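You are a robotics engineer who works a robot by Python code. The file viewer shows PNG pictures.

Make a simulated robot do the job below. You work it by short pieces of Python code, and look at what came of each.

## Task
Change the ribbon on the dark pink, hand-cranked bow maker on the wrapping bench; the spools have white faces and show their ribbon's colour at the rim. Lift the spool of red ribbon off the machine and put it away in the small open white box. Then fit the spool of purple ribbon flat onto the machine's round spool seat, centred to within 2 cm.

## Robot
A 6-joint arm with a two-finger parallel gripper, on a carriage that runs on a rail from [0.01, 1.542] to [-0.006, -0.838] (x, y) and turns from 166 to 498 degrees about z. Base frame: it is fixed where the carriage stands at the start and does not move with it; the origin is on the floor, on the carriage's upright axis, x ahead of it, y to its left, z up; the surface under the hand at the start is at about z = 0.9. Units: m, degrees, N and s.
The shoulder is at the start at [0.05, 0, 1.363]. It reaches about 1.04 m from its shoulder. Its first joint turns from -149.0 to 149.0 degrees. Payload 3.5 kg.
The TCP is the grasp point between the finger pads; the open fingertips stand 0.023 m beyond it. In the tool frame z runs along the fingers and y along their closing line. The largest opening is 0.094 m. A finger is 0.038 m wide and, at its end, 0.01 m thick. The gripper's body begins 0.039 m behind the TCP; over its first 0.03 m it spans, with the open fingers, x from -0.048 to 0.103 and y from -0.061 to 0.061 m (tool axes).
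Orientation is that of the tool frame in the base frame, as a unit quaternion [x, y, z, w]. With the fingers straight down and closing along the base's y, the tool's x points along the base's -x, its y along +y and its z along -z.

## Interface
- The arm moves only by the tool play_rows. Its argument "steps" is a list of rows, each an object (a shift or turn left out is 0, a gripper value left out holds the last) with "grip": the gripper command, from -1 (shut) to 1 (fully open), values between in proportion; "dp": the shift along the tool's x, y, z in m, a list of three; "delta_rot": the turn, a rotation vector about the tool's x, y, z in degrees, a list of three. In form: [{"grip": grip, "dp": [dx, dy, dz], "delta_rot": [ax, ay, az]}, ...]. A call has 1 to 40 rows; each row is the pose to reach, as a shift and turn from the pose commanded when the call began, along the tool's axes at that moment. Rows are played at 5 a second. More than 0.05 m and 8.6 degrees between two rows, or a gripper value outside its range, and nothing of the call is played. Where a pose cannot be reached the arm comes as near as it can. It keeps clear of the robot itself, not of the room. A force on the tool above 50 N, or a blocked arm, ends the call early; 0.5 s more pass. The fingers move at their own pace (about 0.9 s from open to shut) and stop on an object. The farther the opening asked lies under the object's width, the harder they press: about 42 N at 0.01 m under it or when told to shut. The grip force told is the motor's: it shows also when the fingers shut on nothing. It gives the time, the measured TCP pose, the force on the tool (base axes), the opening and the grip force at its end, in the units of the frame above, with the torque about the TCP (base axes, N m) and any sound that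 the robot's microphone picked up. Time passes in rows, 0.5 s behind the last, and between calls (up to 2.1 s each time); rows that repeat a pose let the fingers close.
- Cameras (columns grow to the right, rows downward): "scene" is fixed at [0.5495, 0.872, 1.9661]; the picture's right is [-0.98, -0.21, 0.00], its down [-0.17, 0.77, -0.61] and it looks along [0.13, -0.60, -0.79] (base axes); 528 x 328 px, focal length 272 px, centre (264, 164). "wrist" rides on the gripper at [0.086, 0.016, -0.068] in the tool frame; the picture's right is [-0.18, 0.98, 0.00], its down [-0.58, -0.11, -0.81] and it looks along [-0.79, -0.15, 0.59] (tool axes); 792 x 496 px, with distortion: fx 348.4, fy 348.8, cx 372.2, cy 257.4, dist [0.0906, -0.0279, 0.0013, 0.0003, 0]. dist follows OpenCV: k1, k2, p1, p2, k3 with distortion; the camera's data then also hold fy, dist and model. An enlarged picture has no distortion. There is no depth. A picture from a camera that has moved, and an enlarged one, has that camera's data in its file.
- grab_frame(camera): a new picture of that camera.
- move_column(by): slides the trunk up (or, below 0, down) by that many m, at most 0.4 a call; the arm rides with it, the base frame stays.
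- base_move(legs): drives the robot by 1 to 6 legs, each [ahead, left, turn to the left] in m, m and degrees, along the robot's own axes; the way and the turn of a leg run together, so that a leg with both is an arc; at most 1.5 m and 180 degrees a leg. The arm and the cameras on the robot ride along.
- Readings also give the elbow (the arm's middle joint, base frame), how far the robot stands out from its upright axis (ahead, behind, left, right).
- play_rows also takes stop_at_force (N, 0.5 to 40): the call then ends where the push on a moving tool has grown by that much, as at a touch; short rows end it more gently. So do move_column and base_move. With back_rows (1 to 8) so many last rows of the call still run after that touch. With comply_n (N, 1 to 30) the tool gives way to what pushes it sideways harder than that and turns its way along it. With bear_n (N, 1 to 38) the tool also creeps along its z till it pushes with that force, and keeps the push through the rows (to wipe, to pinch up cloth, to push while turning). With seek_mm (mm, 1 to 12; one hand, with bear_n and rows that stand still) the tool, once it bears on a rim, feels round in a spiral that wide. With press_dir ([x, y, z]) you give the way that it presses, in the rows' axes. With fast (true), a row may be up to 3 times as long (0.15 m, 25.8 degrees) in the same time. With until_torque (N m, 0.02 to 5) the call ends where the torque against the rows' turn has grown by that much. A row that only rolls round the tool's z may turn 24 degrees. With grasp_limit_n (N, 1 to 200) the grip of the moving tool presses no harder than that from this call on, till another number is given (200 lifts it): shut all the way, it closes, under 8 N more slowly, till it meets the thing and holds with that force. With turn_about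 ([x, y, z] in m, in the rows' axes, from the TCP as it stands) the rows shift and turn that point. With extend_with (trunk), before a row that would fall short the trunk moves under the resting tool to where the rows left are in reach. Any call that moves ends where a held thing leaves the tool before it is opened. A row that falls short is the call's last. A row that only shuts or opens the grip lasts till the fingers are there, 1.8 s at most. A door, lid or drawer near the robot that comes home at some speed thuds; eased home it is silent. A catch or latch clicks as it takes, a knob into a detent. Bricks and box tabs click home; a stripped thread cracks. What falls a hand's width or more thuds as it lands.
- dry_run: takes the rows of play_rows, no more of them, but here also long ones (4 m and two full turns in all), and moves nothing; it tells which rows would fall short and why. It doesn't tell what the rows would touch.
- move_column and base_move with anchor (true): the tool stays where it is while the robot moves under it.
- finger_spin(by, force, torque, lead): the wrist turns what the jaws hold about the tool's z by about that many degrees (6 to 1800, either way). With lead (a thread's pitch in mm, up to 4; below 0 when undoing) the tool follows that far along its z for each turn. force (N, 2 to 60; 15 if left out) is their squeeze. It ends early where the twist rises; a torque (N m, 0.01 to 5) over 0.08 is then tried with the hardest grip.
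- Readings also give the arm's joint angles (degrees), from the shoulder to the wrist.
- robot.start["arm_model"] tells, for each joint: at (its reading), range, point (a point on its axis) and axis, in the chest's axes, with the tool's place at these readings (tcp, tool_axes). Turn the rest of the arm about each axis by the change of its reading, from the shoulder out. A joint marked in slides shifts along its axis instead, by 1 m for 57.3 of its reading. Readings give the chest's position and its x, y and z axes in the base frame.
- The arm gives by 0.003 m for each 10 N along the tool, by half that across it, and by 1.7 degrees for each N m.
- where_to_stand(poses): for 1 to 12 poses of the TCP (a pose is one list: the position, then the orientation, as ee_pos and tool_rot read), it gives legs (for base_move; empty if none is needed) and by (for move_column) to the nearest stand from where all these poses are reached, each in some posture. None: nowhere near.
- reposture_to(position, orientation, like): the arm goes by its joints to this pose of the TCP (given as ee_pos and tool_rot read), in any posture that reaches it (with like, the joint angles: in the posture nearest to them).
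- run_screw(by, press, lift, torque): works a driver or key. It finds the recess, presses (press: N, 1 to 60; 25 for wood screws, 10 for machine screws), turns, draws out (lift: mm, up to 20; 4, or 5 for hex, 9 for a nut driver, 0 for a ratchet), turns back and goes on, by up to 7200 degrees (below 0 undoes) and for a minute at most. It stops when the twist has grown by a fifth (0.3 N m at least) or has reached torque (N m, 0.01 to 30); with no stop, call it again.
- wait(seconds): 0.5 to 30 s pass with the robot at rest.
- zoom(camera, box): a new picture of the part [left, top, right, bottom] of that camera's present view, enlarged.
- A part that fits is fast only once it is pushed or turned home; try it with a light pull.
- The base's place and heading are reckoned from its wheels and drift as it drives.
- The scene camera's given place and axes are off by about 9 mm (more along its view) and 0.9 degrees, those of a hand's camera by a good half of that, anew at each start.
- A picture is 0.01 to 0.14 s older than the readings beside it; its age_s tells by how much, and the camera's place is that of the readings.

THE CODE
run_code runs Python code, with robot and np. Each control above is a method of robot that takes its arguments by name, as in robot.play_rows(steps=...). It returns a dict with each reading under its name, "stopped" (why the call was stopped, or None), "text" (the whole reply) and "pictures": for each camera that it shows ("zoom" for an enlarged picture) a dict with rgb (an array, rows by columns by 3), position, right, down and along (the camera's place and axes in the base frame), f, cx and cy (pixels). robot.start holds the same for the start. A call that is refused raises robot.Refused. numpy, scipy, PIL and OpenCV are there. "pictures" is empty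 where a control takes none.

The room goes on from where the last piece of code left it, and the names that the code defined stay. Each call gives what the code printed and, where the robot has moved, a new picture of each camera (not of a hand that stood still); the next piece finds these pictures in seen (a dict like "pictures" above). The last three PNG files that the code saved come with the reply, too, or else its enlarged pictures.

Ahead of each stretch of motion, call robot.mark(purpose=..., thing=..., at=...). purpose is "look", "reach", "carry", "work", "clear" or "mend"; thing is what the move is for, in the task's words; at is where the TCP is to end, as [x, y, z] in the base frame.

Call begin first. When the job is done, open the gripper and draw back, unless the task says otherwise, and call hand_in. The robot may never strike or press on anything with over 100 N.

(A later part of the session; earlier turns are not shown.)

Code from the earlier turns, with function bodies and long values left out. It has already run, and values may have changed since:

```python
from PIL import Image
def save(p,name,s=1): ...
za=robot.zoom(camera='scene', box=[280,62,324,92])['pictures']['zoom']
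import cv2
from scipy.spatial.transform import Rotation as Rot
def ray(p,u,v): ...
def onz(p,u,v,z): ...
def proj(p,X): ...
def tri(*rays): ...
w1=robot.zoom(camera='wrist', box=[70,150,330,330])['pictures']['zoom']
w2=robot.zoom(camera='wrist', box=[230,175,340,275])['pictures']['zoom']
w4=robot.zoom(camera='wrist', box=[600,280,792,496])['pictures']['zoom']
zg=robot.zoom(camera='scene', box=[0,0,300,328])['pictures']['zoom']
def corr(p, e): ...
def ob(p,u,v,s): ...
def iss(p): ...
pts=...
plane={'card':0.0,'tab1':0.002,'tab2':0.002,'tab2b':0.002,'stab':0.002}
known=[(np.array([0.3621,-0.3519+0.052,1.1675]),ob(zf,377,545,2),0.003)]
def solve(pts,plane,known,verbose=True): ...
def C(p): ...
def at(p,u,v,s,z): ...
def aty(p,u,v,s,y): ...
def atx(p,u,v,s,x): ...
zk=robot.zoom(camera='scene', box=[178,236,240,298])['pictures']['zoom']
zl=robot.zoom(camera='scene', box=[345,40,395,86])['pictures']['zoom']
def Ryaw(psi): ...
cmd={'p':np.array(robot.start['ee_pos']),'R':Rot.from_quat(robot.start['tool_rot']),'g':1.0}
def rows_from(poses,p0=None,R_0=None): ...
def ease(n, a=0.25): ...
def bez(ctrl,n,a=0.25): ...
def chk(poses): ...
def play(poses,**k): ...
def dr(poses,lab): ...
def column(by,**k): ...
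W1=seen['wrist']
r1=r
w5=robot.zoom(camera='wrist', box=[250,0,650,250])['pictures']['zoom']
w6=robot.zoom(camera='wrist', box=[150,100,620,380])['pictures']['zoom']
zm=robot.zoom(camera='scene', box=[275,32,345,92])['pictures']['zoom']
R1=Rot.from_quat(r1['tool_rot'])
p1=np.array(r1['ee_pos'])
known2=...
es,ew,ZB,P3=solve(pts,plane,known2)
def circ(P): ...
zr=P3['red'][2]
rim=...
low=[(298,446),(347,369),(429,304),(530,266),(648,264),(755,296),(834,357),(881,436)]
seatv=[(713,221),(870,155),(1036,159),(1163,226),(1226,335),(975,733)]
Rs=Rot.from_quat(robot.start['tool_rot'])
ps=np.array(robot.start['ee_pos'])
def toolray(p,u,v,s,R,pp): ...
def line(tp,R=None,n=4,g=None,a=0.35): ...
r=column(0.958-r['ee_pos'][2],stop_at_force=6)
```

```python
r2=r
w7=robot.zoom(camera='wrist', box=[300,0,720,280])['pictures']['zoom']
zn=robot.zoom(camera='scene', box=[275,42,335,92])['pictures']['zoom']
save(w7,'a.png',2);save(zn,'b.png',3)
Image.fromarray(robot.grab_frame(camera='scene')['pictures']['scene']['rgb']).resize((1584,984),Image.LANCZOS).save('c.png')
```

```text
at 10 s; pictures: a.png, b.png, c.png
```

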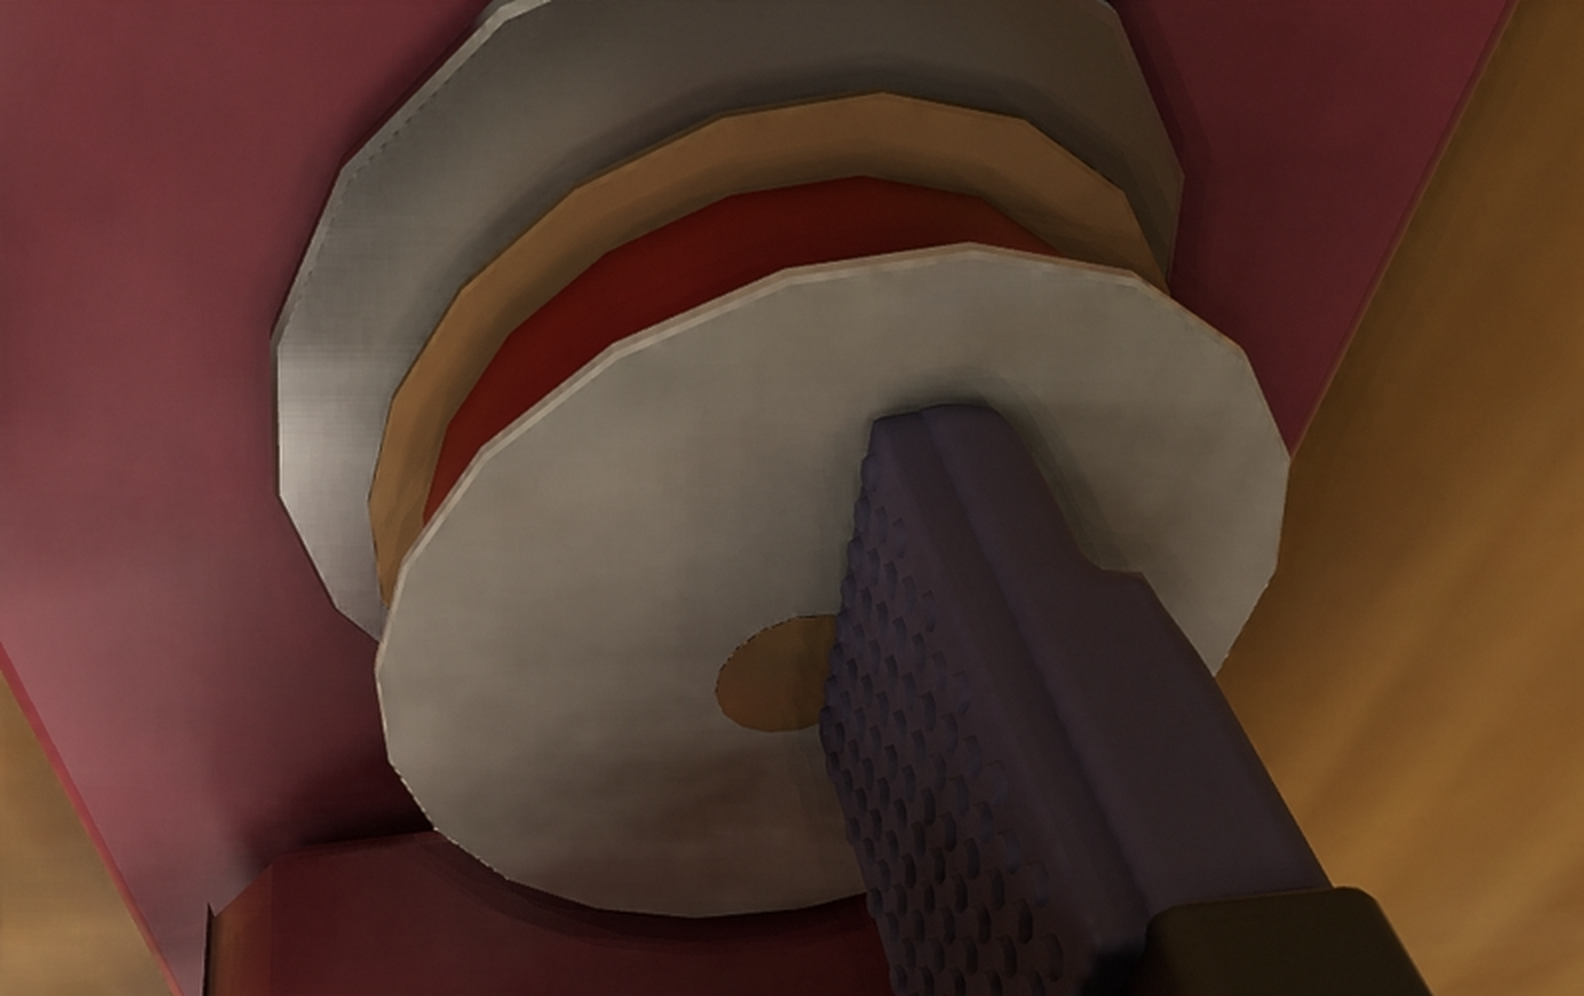

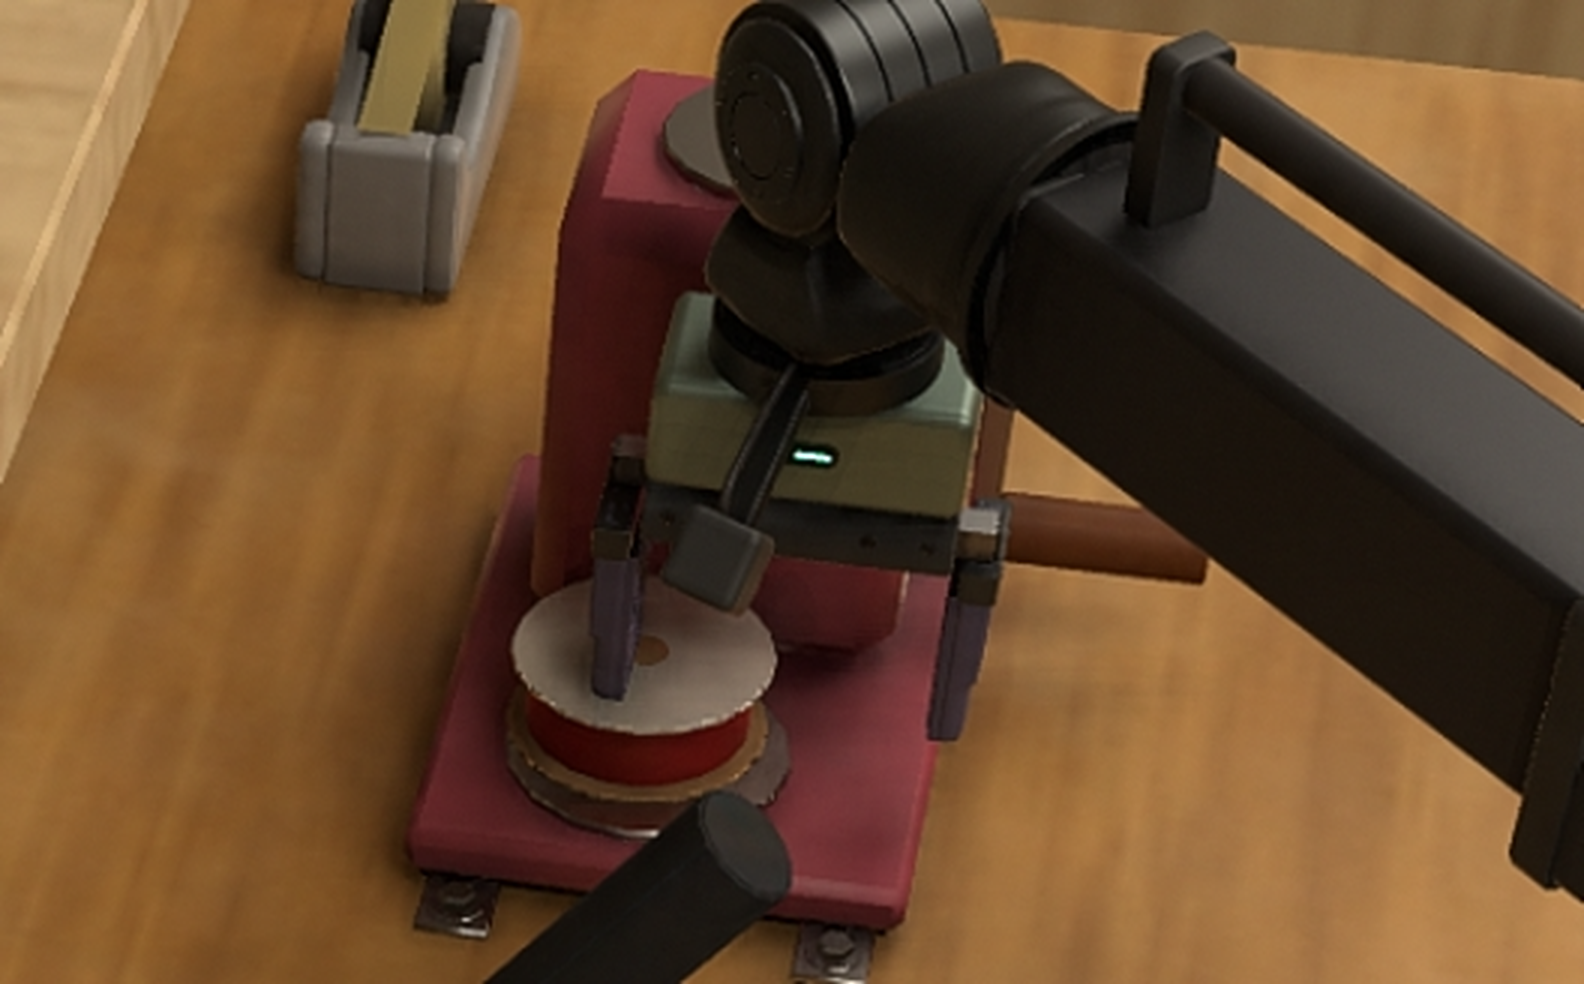

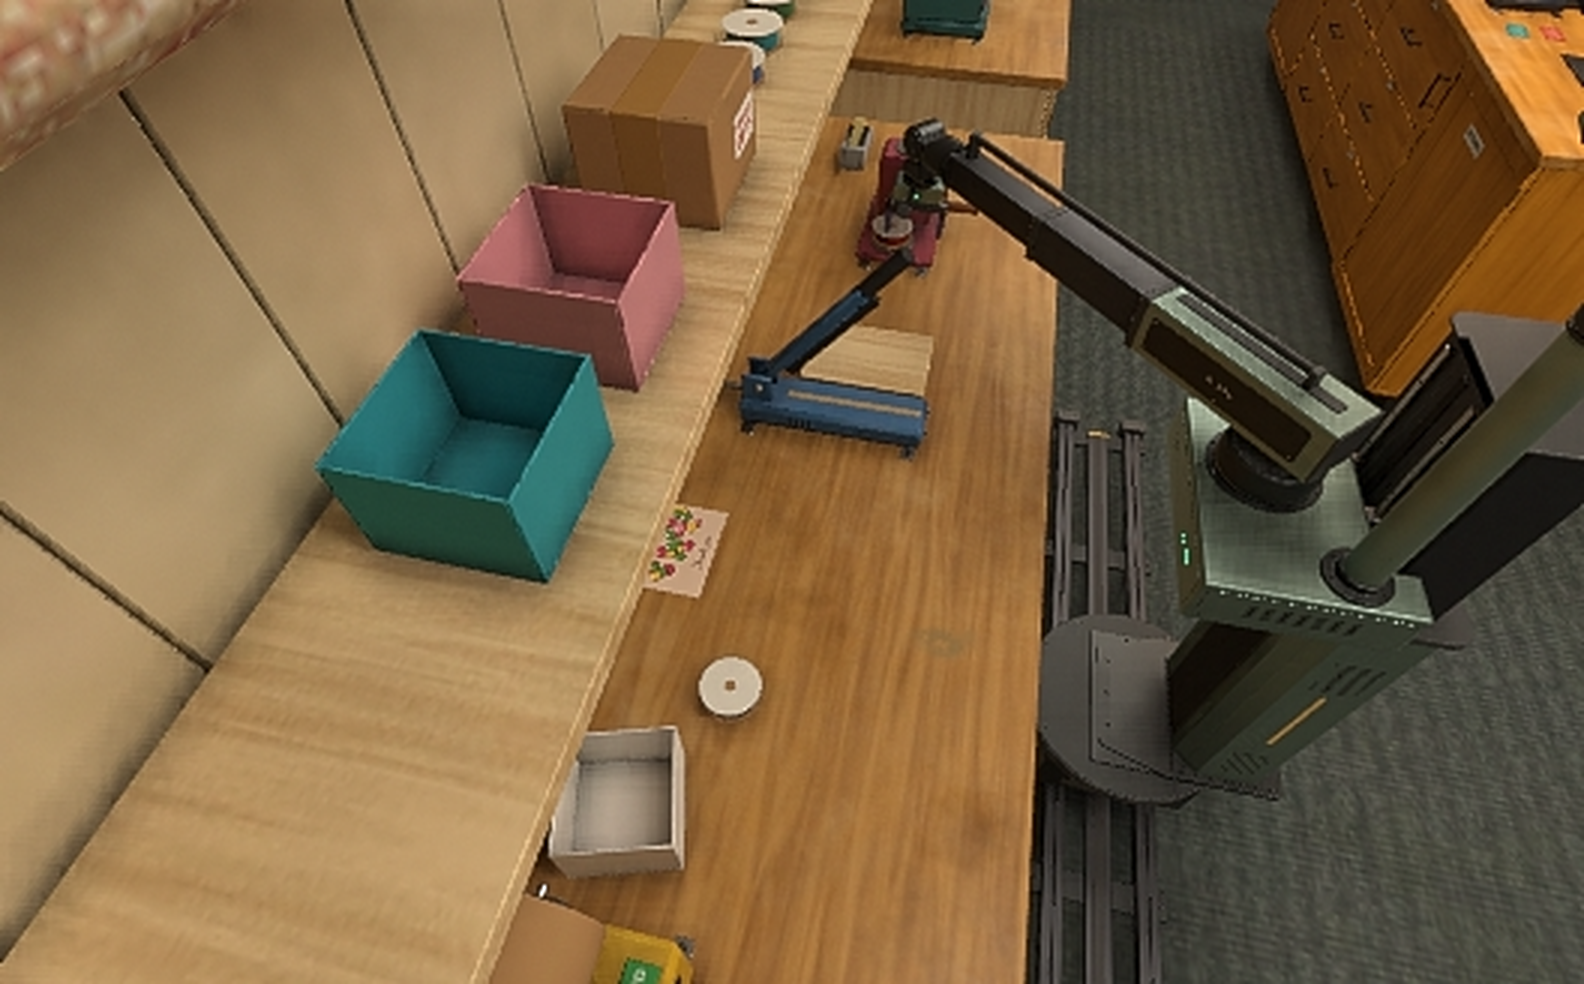

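```python
R2=Rot.from_quat(r2['tool_rot']);p2=np.array(r2['ee_pos'])
ZT=0.9502
rim2=[(972,250),(1131,275),(1241,351),(1289,461),(1274,578),(785,276),(614,354),(484,457),(404,568),(379,672),(389,762),(437,830),(508,880),(600,908),(700,917)]
print('rim',circ([at(w7,u,v,2,ZT) for u,v in rim2]))
print('rim (prev pic)',circ([at(w5,u,v,2,ZT) for u,v in rim]))
print('scene',at(zn,646,651,3,ZT),np.linalg.norm(at(zn,512,648,3,ZT)-at(zn,777,660,3,ZT)))
low2=[(885,94),(1027,121),(1125,191),(722,119),(576,187),(461,289),(394,394),(369,502)]
sv2=[(345,167),(274,340),(279,495),(336,607),(497,12),(1184,177),(1112,5)]
for z in (0.92,0.923,0.926): print(z,circ([at(w7,u,v,2,z) for u,v in low2]),'seat',circ([at(w7,u,v,2,z) for u,v in sv2]),'foot',at(w7,275,857,2,z-.002),at(w7,430,832,2,z-.002))
# side box of the hand
for a in [(368,470),(410,267)]:
    for y in (0.015,0.025):
        o,d=toolray(zl,*a,3,Rs,ps);print(a,o+d*(y-o[1])/d[1])
print('housing top front edge',aty(zn,605,198,3,-0.677),aty(zn,600,255,3,-0.663))
```

```text
rim (array([ 0.6689, -0.6078]), np.float64(0.04228796363639084), np.float64(0.00014939055333649306))
rim (prev pic) (array([ 0.6264, -0.5989]), np.float64(0.04223464077619367), np.float64(0.00013728711675156717))
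scene [ 0.6694 -0.6071  0.9502] 0.08358339513031977
0.92 (array([ 0.6698, -0.6111]), np.float64(0.043929419690600734), np.float64(0.00010806278293288627)) seat (array([ 0.6637, -0.5984]), np.float64(0.04680003185990224), np.float64(6.249578103858982e-05)) foot [ 0.6013 -0.6665  0.918 ] [ 0.6264 -0.665   0.918 ]
0.923 (array([ 0.6691, -0.6086]), np.float64(0.04287877988221361), np.float64(0.00010547829485283584)) seat (array([ 0.6632, -0.5962]), np.float64(0.04568073693517464), np.float64(6.1001098070332977e-05)) foot [ 0.6022 -0.6629  0.921 ] [ 0.6267 -0.6614  0.921 ]
0.926 (array([ 0.6683, -0.6062]), np.float64(0.04182814007382339), np.float64(0.00010289380677276695)) seat (array([ 0.6626, -0.5941]), np.float64(0.04456144201044856), np.float64(5.950641510210555e-05)) foot [ 0.6031 -0.6592  0.924 ] [ 0.627  -0.6577  0.924 ]
(368, 470) [-0.0484  0.015  -0.0499]
(368, 470) [-0.0495  0.025  -0.0559]
(410, 267) [-0.0511  0.015  -0.097 ]
(410, 267) [-0.0523  0.025  -0.1026]
housing top front edge [ 0.703  -0.677   1.0597] [ 0.7015 -0.663   1.049 ]
at 10 s; pictures: none, as the robot has not moved
```

```python
robot.mark(purpose='mend',thing='spool of red ribbon',at=[0.6695,-0.6005,0.985])
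cmd['p']=np.array(r2['ee_pos']);cmd['R']=Rot.from_quat(r2['tool_rot'])
r=column(0.012)
r=play(line([0.6697,-0.6005],R=Ryaw(-90),n=4))
r3=r
```

```text
clock: 11.0
ee_pos: [0.6273, -0.5975, 0.9871]
tool_rot: [0.707, 0.707, -0.001, 0.001]
wrist_force: [-0.2, 0.4, -0.2]
moment: [0.03, -0.02, -0.01]
width: 0.0938
gripper_force: 0.0
joint angles: [46.0, 0.0, 12.5, 12.2, -0.1, -90.0, 44.0]
elbow: [0.5573, -0.5253, 1.1583]
trunk travel left (down, up): [-0.684, 0.286]
robot x, y, heading: [-0.0041, 0.0006, 0.1]
stands out: [0.688, 0.287, 1.753, 1.049]
chest position: [0.0005, 0.001, 1.1583]
chest axes: [[1.0, 0.0, 0.0001], [0.0, 1.0, 0.0], [-0.0001, 0.0, 1.0]]
clock: 12.2
ee_pos: [0.672, -0.6028, 0.9878]
tool_rot: [0.707, 0.707, -0.001, 0.001]
wrist_force: [0.4, -0.4, -1.1]
moment: [-0.01, 0.0, 0.01]
width: 0.0938
gripper_force: 0.1
joint angles: [44.1, 0.0, 13.5, 13.1, -0.1, -90.1, 45.9]
elbow: [0.6, -0.5316, 1.1572]
joints allow a turn about the tool's z of: [120.0, -210.0]
trunk travel left (down, up): [-0.684, 0.286]
robot x, y, heading: [-0.0041, 0.0006, 0.1]
stands out: [0.732, 0.287, 1.753, 1.049]
chest position: [0.0005, 0.001, 1.1583]
chest axes: [[1.0, 0.0, 0.0001], [0.0, 1.0, 0.0], [-0.0001, 0.0, 1.0]]
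at 12 s; pictures: scene, wrist
```

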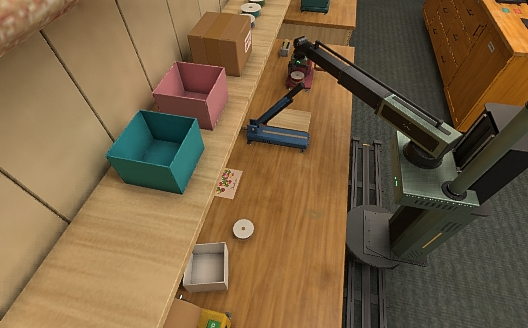

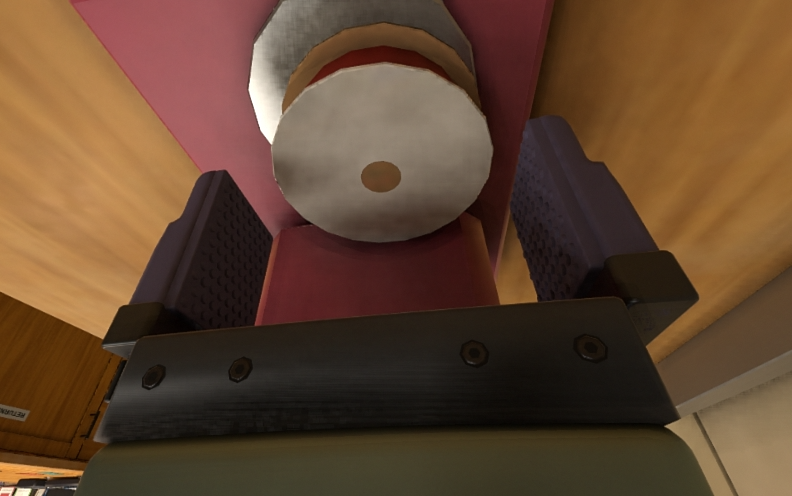

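```python
def hub(p,box):
    im=p['rgb'].astype(float);l,t,rr,b=box;sub=im[t:b,l:rr]
    sat=(sub[...,0]-sub[...,2])/(sub[...,0]+1)
    m=(sat>0.36).astype(np.uint8)
    cs,_=cv2.findContours(m,cv2.RETR_EXTERNAL,cv2.CHAIN_APPROX_NONE);c=max(cs,key=cv2.contourArea)[:,0]+[l,t]
    return c
def hubpos(p,box,z):
    c=hub(p,box);return circ([onz(C(p),float(u),float(v),z) for u,v in c])
W3=seen['wrist']
c,rad,sd=hubpos(W3,[345,145,420,210],ZT);print(c,rad,sd)
R3=Rot.from_quat(r3['tool_rot']);p3=np.array(r3['ee_pos'])
print('tool frame',R3.inv().apply(np.r_[c,ZT]-p3))
print('cam in tool',R3.inv().apply(W3['position']-p3))
print('housing foot', onz(C(W3),305,222,.921), onz(C(W3),462,214,.921))
zo=robot.zoom(camera='scene', box=[275,42,335,92])['pictures']['zoom'];save(zo,'b.png',3)
```

```text
[ 0.6699 -0.6088] 0.00781814770621096 0.00013436567553093488
tool frame [-0.0059 -0.0021  0.0376]
cam in tool [ 0.0854  0.0153 -0.0681]
housing foot [ 0.6163 -0.6593  0.921 ] [ 0.7063 -0.6696  0.921 ]
at 12 s; pictures: b.png
```

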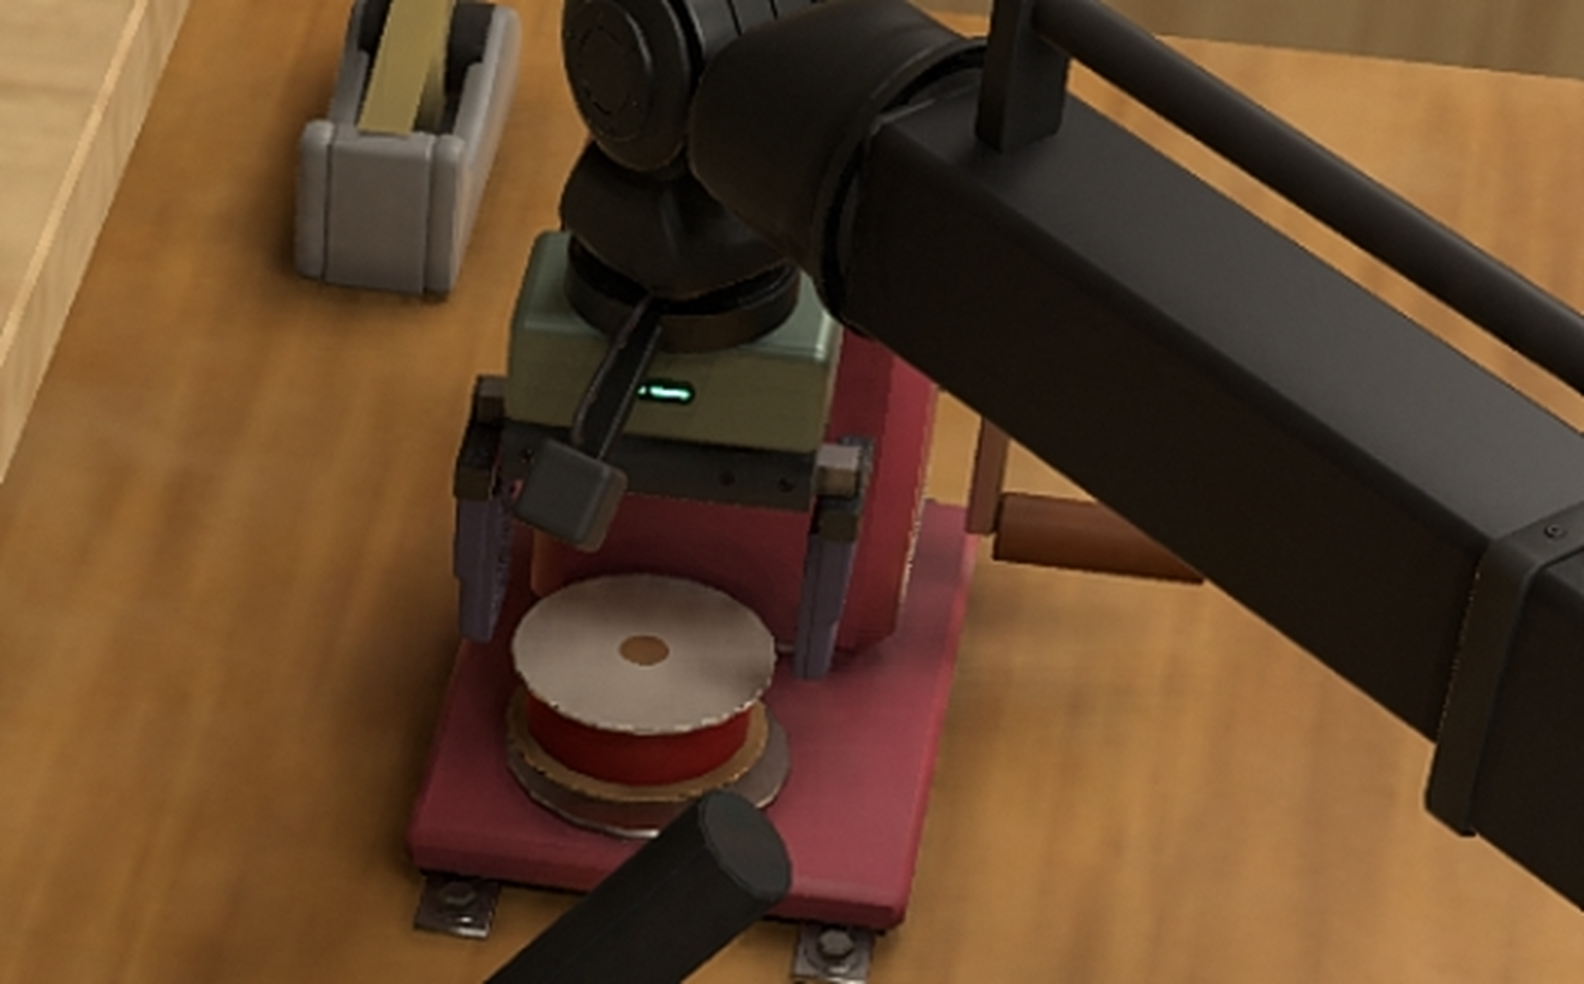

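```python
robot.mark(purpose='reach',thing='spool of red ribbon',at=[0.670,-0.601,0.961])
r=column(0.9605-0.9875,stop_at_force=6)
if r['stopped'] is None:
    r=play([(cmd['p'],cmd['R'],-1)],grasp_limit_n=20)
r4=r
```

```text
clock: 14.3
ee_pos: [0.6716, -0.6029, 0.9586]
tool_rot: [0.707, 0.707, -0.001, 0.001]
wrist_force: [-0.6, 0.1, -0.1]
moment: [0.02, -0.03, 0.01]
width: 0.0938
gripper_force: 0.0
joint angles: [44.1, 0.0, 13.5, 13.2, -0.1, -90.0, 45.9]
elbow: [0.599, -0.5353, 1.1312]
trunk travel left (down, up): [-0.657, 0.313]
robot x, y, heading: [-0.0041, 0.0006, 0.1]
stands out: [0.732, 0.287, 1.753, 1.049]
chest position: [-0.0003, 0.0006, 1.1327]
chest axes: [[1.0, 0.0, 0.0], [0.0, 1.0, 0.0], [0.0, 0.0, 1.0]]
clock: 15.9
ee_pos: [0.6716, -0.6029, 0.9582]
tool_rot: [0.707, 0.707, -0.002, 0.0]
wrist_force: [0.2, -0.6, 1.1]
mean force: [0.05, 0.07, -0.01]
moment: [0.02, 0.0, -0.04]
width: 0.0825
gripper_force: 20.5
joint angles: [44.1, 0.0, 13.5, 13.2, -0.2, -90.1, 45.9]
elbow: [0.6005, -0.5352, 1.1295]
joints allow a turn about the tool's z of: [120.0, -210.0]
trunk travel left (down, up): [-0.657, 0.313]
robot x, y, heading: [-0.0041, 0.0006, 0.1]
stands out: [0.726, 0.287, 1.753, 1.049]
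chest position: [-0.0003, 0.0006, 1.1323]
chest axes: [[1.0, 0.0, 0.0], [0.0, 1.0, 0.0], [0.0, 0.0, 1.0]]
at 16 s; pictures: scene, wrist
```

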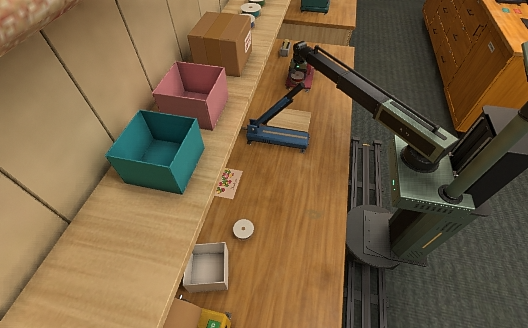

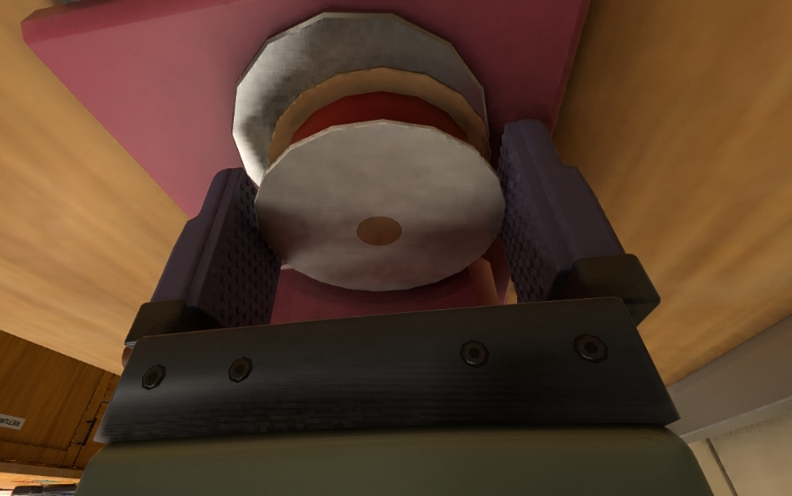

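```python
W4=seen['wrist']
robot.mark(purpose='carry',thing='spool of red ribbon',at=[0.82,0.622,1.06])
r=column(0.10)
print('width',r['width'])
cmd['p']=np.array([0.6712,-0.6022,r['ee_pos'][2]])
z=cmd['p'][2]
P,e=bez([cmd['p'],[0.62,-0.50,z],[0.45,-0.38,z],[0.44,-0.20,z]],14)
poses=[(p,Ryaw(-90+8*s),-1) for p,s in zip(P,e)]
chk(poses)
d=robot.dry_run(steps=rows_from(poses))['text'];print(d)
if 'every row' in d and r['width']>0.075: r=play(poses)
```

```text
clock: 17.4
ee_pos: [0.671, -0.6026, 1.0605]
tool_rot: [0.707, 0.707, -0.002, 0.0]
wrist_force: [-0.1, -0.1, -0.2]
moment: [-0.03, 0.01, 0.0]
width: 0.0826
gripper_force: 20.9
joint angles: [44.1, 0.0, 13.5, 13.2, -0.2, -90.1, 45.9]
elbow: [0.6015, -0.53, 1.2338]
trunk travel left (down, up): [-0.757, 0.213]
robot x, y, heading: [-0.0041, 0.0006, 0.1]
stands out: [0.726, 0.287, 1.753, 1.049]
chest position: [0.0008, 0.0005, 1.2331]
chest axes: [[1.0, 0.0, 0.0002], [0.0, 1.0, -0.0001], [-0.0002, 0.0001, 1.0]]
width 0.0826
n 14 max step 0.04176939489944173 max rot 0.7085020242915135
every row is in reach
clock: 20.7
ee_pos: [0.4396, -0.2, 1.0611]
tool_rot: [0.658, 0.753, -0.001, 0.0]
wrist_force: [0.8, -0.8, -1.0]
moment: [0.0, 0.0, -0.01]
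width: 0.0826
gripper_force: 20.2
joint angles: [27.2, 0.0, 1.3, 1.0, -0.1, -90.1, 55.0]
elbow: [0.3522, -0.1557, 1.2295]
joints allow a turn about the tool's z of: [0.0, 0.0]
trunk travel left (down, up): [-0.757, 0.213]
robot x, y, heading: [-0.0041, 0.0006, 0.1]
stands out: [0.497, 0.287, 1.753, 1.049]
chest position: [0.0005, 0.0001, 1.2318]
chest axes: [[1.0, 0.0, 0.0], [0.0, 1.0, 0.0001], [0.0, -0.0001, 1.0]]
at 21 s; pictures: scene, wrist
```

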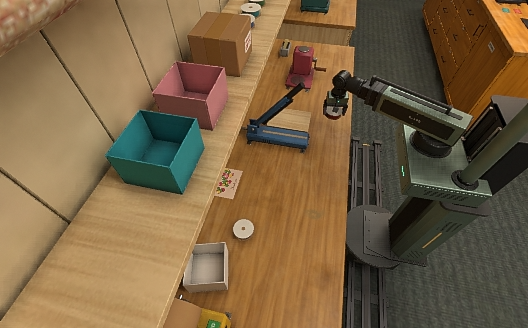

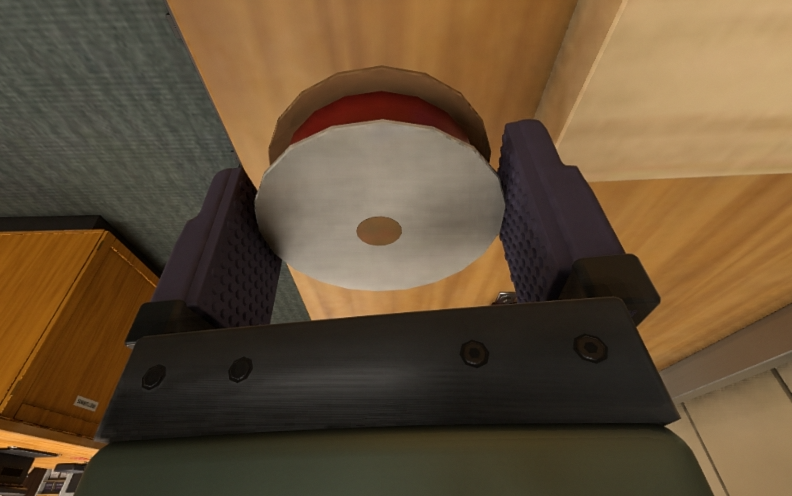

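```python
r=robot.base_move(legs=[[0,0.45,0]]);print(r['text']);r5=r
for x in (0.96,1.0,1.05):
    print(x,'scene seams',[atx(zg,u,v,2,x)[1].round(3) for u,v in [(20,350),(130,437),(90,68),(222,277),(235,10),(300,175),(338,10),(362,115),(399,10)]])
    print('  wrist seams',atx(w4,825,125,1.5,x),atx(w4,1100,635,1.5,x),atx(w1,98,682,1.5,x))
```

```text
clock: 23.6
ee_pos: [0.4423, 0.2479, 1.059]
tool_rot: [0.658, 0.753, -0.001, 0.0]
wrist_force: [0.0, -0.2, -0.3]
moment: [0.0, -0.04, 0.01]
width: 0.0826
gripper_force: 20.3
joint angles: [27.2, 0.0, 1.3, 1.0, -0.1, -90.1, 55.0]
elbow: [0.3538, 0.2924, 1.235]
trunk travel left (down, up): [-0.757, 0.213]
robot x, y, heading: [0.0043, 0.4487, 0.2]
stands out: [0.497, 0.287, 1.305, 1.497]
chest position: [0.0032, 0.4488, 1.2323]
chest axes: [[1.0, 0.0, 0.0], [0.0, 1.0, -0.0001], [0.0, 0.0001, 1.0]]
0.96 scene seams [np.float64(0.732), np.float64(0.733), np.float64(0.551), np.float64(0.555), np.float64(0.373), np.float64(0.375), np.float64(0.184), np.float64(0.193), np.float64(0.001)]
  wrist seams [0.96   0.0977 0.9592] [0.96   0.0955 1.1895] [ 0.96   -1.2435  0.8393]
1.0 scene seams [np.float64(0.718), np.float64(0.72), np.float64(0.52), np.float64(0.524), np.float64(0.324), np.float64(0.327), np.float64(0.116), np.float64(0.127), np.float64(-0.084)]
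  wrist seams [1.     0.1231 0.9415] [1.     0.1208 1.1853] [ 1.     -1.2965  0.8146]
1.05 scene seams [np.float64(0.701), np.float64(0.703), np.float64(0.481), np.float64(0.485), np.float64(0.264), np.float64(0.266), np.float64(0.032), np.float64(0.044), np.float64(-0.191)]
  wrist seams [1.05   0.1549 0.9194] [1.05   0.1524 1.18  ] [ 1.05   -1.3628  0.7838]
at 24 s; pictures: scene, wrist
```

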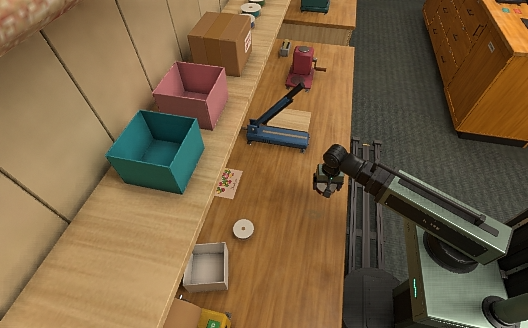

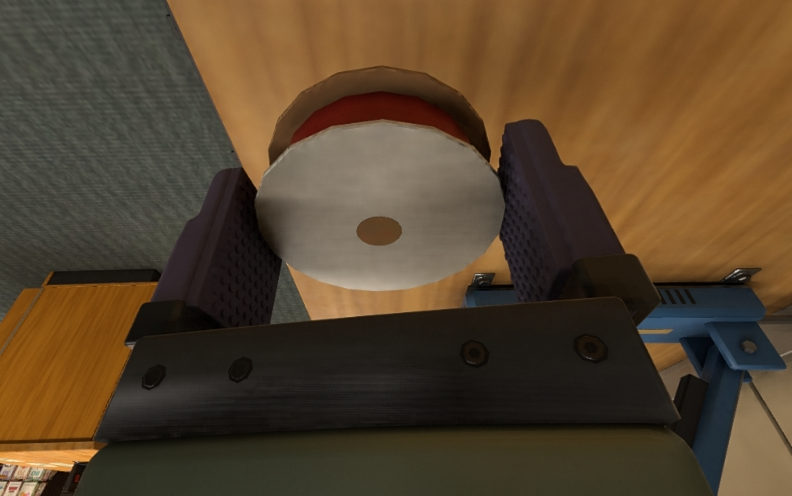

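```python
known3=known2+[(np.array([0.6264,-0.599,0.9502]),ob(w5,592,701,2),0.001),(np.array([0.6264,-0.599,0.9502]),ob(za,577,325,2),0.001)]
es,ew,ZB,P3=solve(pts,plane,known3,verbose=False);print(np.degrees(es[:3]),es[3:],np.degrees(ew[:3]),ew[3:],ZB,P3['red'],P3['bolt1'],P3['bolt2'])
zk2=robot.zoom(camera='scene', box=[178,236,240,298])['pictures']['zoom']
print('box picture change',np.abs(zk2['rgb'].astype(float)-zk['rgb']).mean())
bot=[at(zk,u,v,3,ZB) for u,v in [(480,896),(1094,850),(1098,256)]]
top=[at(zk,u,v,3,ZB+.1) for u,v in [(375,784),(1042,735),(1049,99)]]
print(bot,top)
BC=(top[0]+top[2])/2;a1=top[0]-top[1];a2=top[1]-top[2]
print(BC,np.degrees(np.arctan2(a1[1],a1[0])),np.degrees(np.arctan2(a2[1],a2[0])))
zp=robot.zoom(camera='scene', box=[160,270,250,328])['pictures']['zoom']
zq=robot.zoom(camera='scene', box=[300,140,370,205])['pictures']['zoom']
save(zk2,'a.png',2);save(zp,'b.png',2);save(zq,'c.png',3)
R5=Rot.from_quat(r5['tool_rot']);p5=np.array(r5['ee_pos'])
c,rad,sd=hubpos(seen['wrist'],[345,205,415,255],p5[2]-0.009);print('spool in tool',R5.inv().apply(np.r_[c,p5[2]-0.009]-p5),rad)
```

```text
[-0.4469 -0.3398 -0.2465] [-0.0001  0.0048  0.0036] [-0.4256 -0.4003  0.0845] [-0.0024  0.0009 -0.002 ] 0.8987954108840899 [ 0.6263 -0.6007  0.9486] [ 0.5944 -0.5318  0.9067] [ 0.7135 -0.5317  0.9064]
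box picture change 2.6109917775314115
[array([0.8649, 0.7087, 0.8988]), array([0.7315, 0.6688, 0.8988]), array([0.7713, 0.5372, 0.8988])] [array([0.8649, 0.7086, 0.9988]), array([0.7317, 0.6689, 0.9988]), array([0.7722, 0.5364, 0.9988])]
[0.8185 0.6225 0.9988] 16.602741993953043 106.99443000137614
spool in tool [-0.0077 -0.002   0.009 ] 0.007874912164416128
at 24 s; pictures: a.png, b.png, c.png
```

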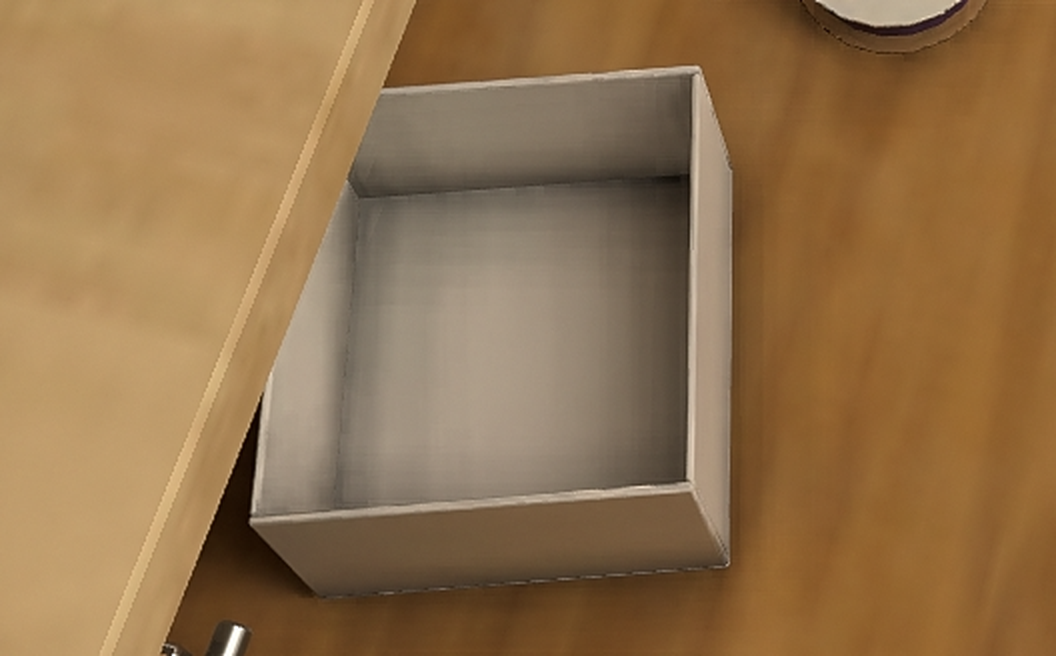

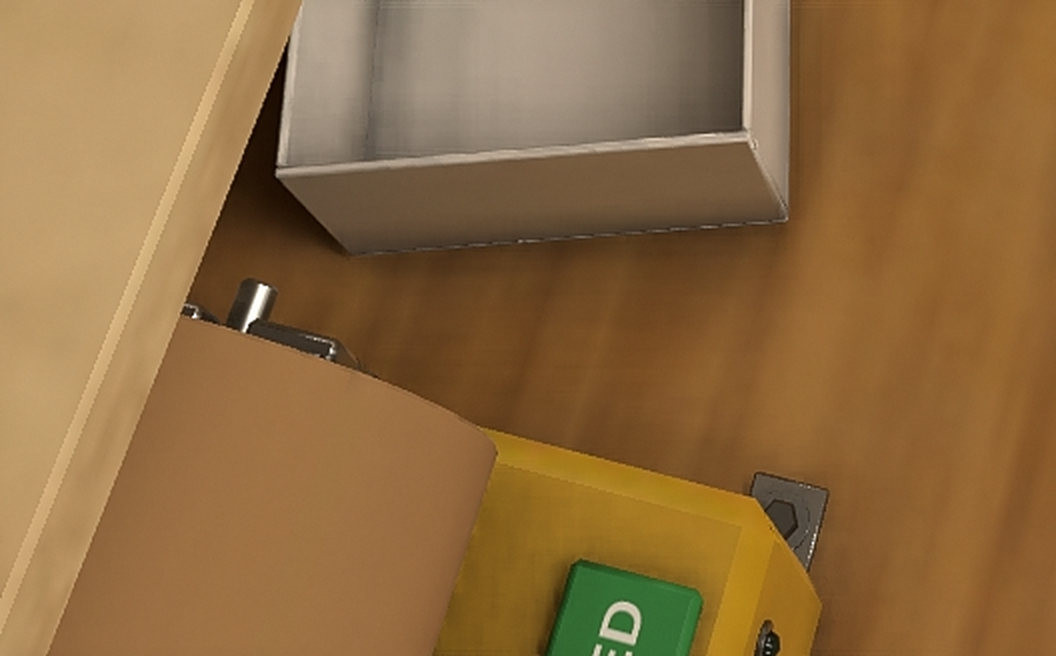

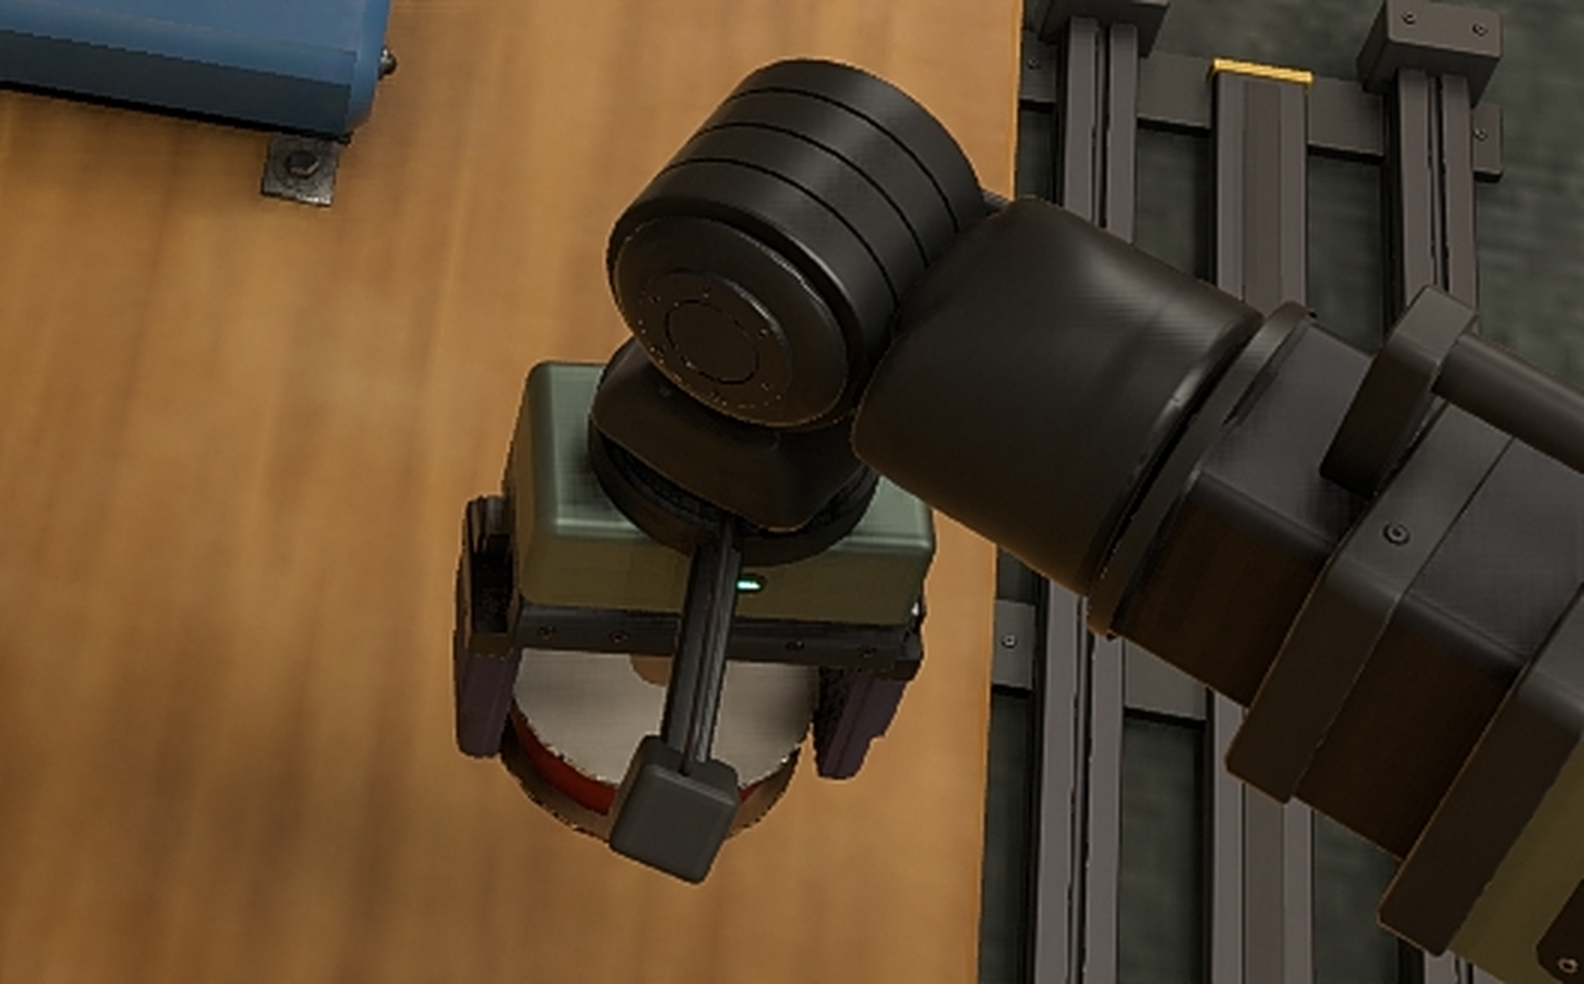

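```python
for z in (0.9,1.0,1.1): print('roll',at(zp,440,405,2,z),at(zp,300,350,2,z),'pin',at(zp,260,283,2,z))
tl=at(zq,480,754,3,p5[2]-.023);tr=at(zq,837,777,3,p5[2]-.023)
print('tips in tool',R5.inv().apply(tl-p5),R5.inv().apply(tr-p5))
PSI=-90+16.8
ux=Ryaw(PSI).apply([1,0,0])
tgt=BC+0.007*ux;print(tgt)
cmd['p']=np.array(r5['ee_pos']);cmd['R']=Ryaw(-82+0.05)
z=cmd['p'][2]
P,e=bez([cmd['p'],[0.58,0.40,z],[0.76,0.50,z],[tgt[0],tgt[1],z]],17)
poses=[(p,Ryaw(-82+(PSI+82)*s),-1) for p,s in zip(P,e)]
chk(poses)
d=robot.dry_run(steps=rows_from(poses))['text'];print(d)
if 'every row' in d and at(zp,440,405,2,1.0)[1]>0.76:
    r=play(poses);r6=r
```

```text
roll [0.8209 0.7435 0.9   ] [0.8694 0.7385 0.9   ] pin [0.8894 0.7231 0.9   ]
roll [0.7953 0.7558 1.    ] [0.8392 0.7512 1.    ] pin [0.8573 0.7373 1.    ]
roll [0.7697 0.7681 1.1   ] [0.809 0.764 1.1  ] pin [0.8252 0.7515 1.1   ]
tips in tool [0.0121 0.0417 0.0229] [ 0.0113 -0.0513  0.0231]
[0.8165 0.6292 0.9988]
n 17 max step 0.03915148617329008 max rot 0.6411794959712062
every row is in reach
at 24 s; pictures: scene, wrist
```

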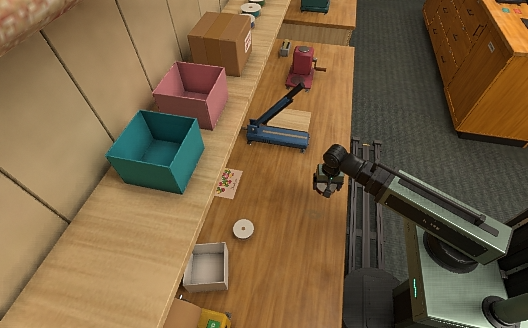

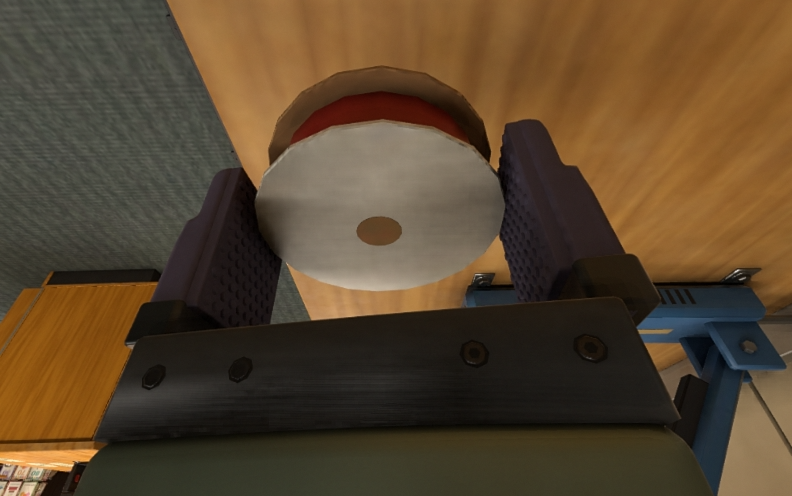

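```python
tgt=BC+np.array([0.003,0.004,0])+0.001*ux;print(tgt)
P,e=bez([cmd['p'],[0.58,0.40,z],[0.76,0.50,z],[tgt[0],tgt[1],z]],17)
z=cmd['p'][2];P[:,2]=z
P,e=bez([cmd['p'],[0.58,0.40,z],[0.76,0.50,z],[tgt[0],tgt[1],z]],17)
poses=[(p,Ryaw(-82+(PSI+82)*s),-1) for p,s in zip(P,e)]
chk(poses);print(z)
robot.mark(purpose='carry',thing='spool of red ribbon',at=[float(tgt[0]),float(tgt[1]),0.938])
r=play(poses);r6=r
W6=seen['wrist']
zr_=robot.zoom(camera='scene', box=[165,215,265,310])['pictures']['zoom']
w8=robot.zoom(camera='wrist', box=[100,0,700,330])['pictures']['zoom']
save(zr_,'a.png',3);save(w8,'b.png',2)
```

```text
[0.8213 0.6275 0.9988]
n 17 max step 0.03927128011954098 max rot 0.6411794959712062
1.059
clock: 27.4
ee_pos: [0.7969, 0.5762, 1.0593]
tool_rot: [0.603, 0.798, -0.001, -0.003]
wrist_force: [-0.6, 0.2, 0.1]
moment: [-0.01, 0.02, 0.02]
width: 0.0826
gripper_force: 20.6
joint angles: [-9.7, 0.0, 10.3, 10.0, 0.1, -90.2, 83.9]
elbow: [0.6957, 0.5547, 1.2316]
out of reach, approached as far as the arm can: row 15 (row 15: the arm can't take that pose from this posture; short by 0.027 m and 0.0 degrees)
joints allow a turn about the tool's z of: [80.0, -250.0]
trunk travel left (down, up): [-0.757, 0.213]
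robot x, y, heading: [0.0034, 0.4469, -0.0]
stands out: [0.853, 0.287, 1.304, 1.497]
chest position: [0.0032, 0.4492, 1.2323]
chest axes: [[1.0, 0.0, 0.0], [0.0, 1.0, 0.0001], [0.0, -0.0001, 1.0]]
at 27 s; pictures: scene, wrist, a.png, b.png
```

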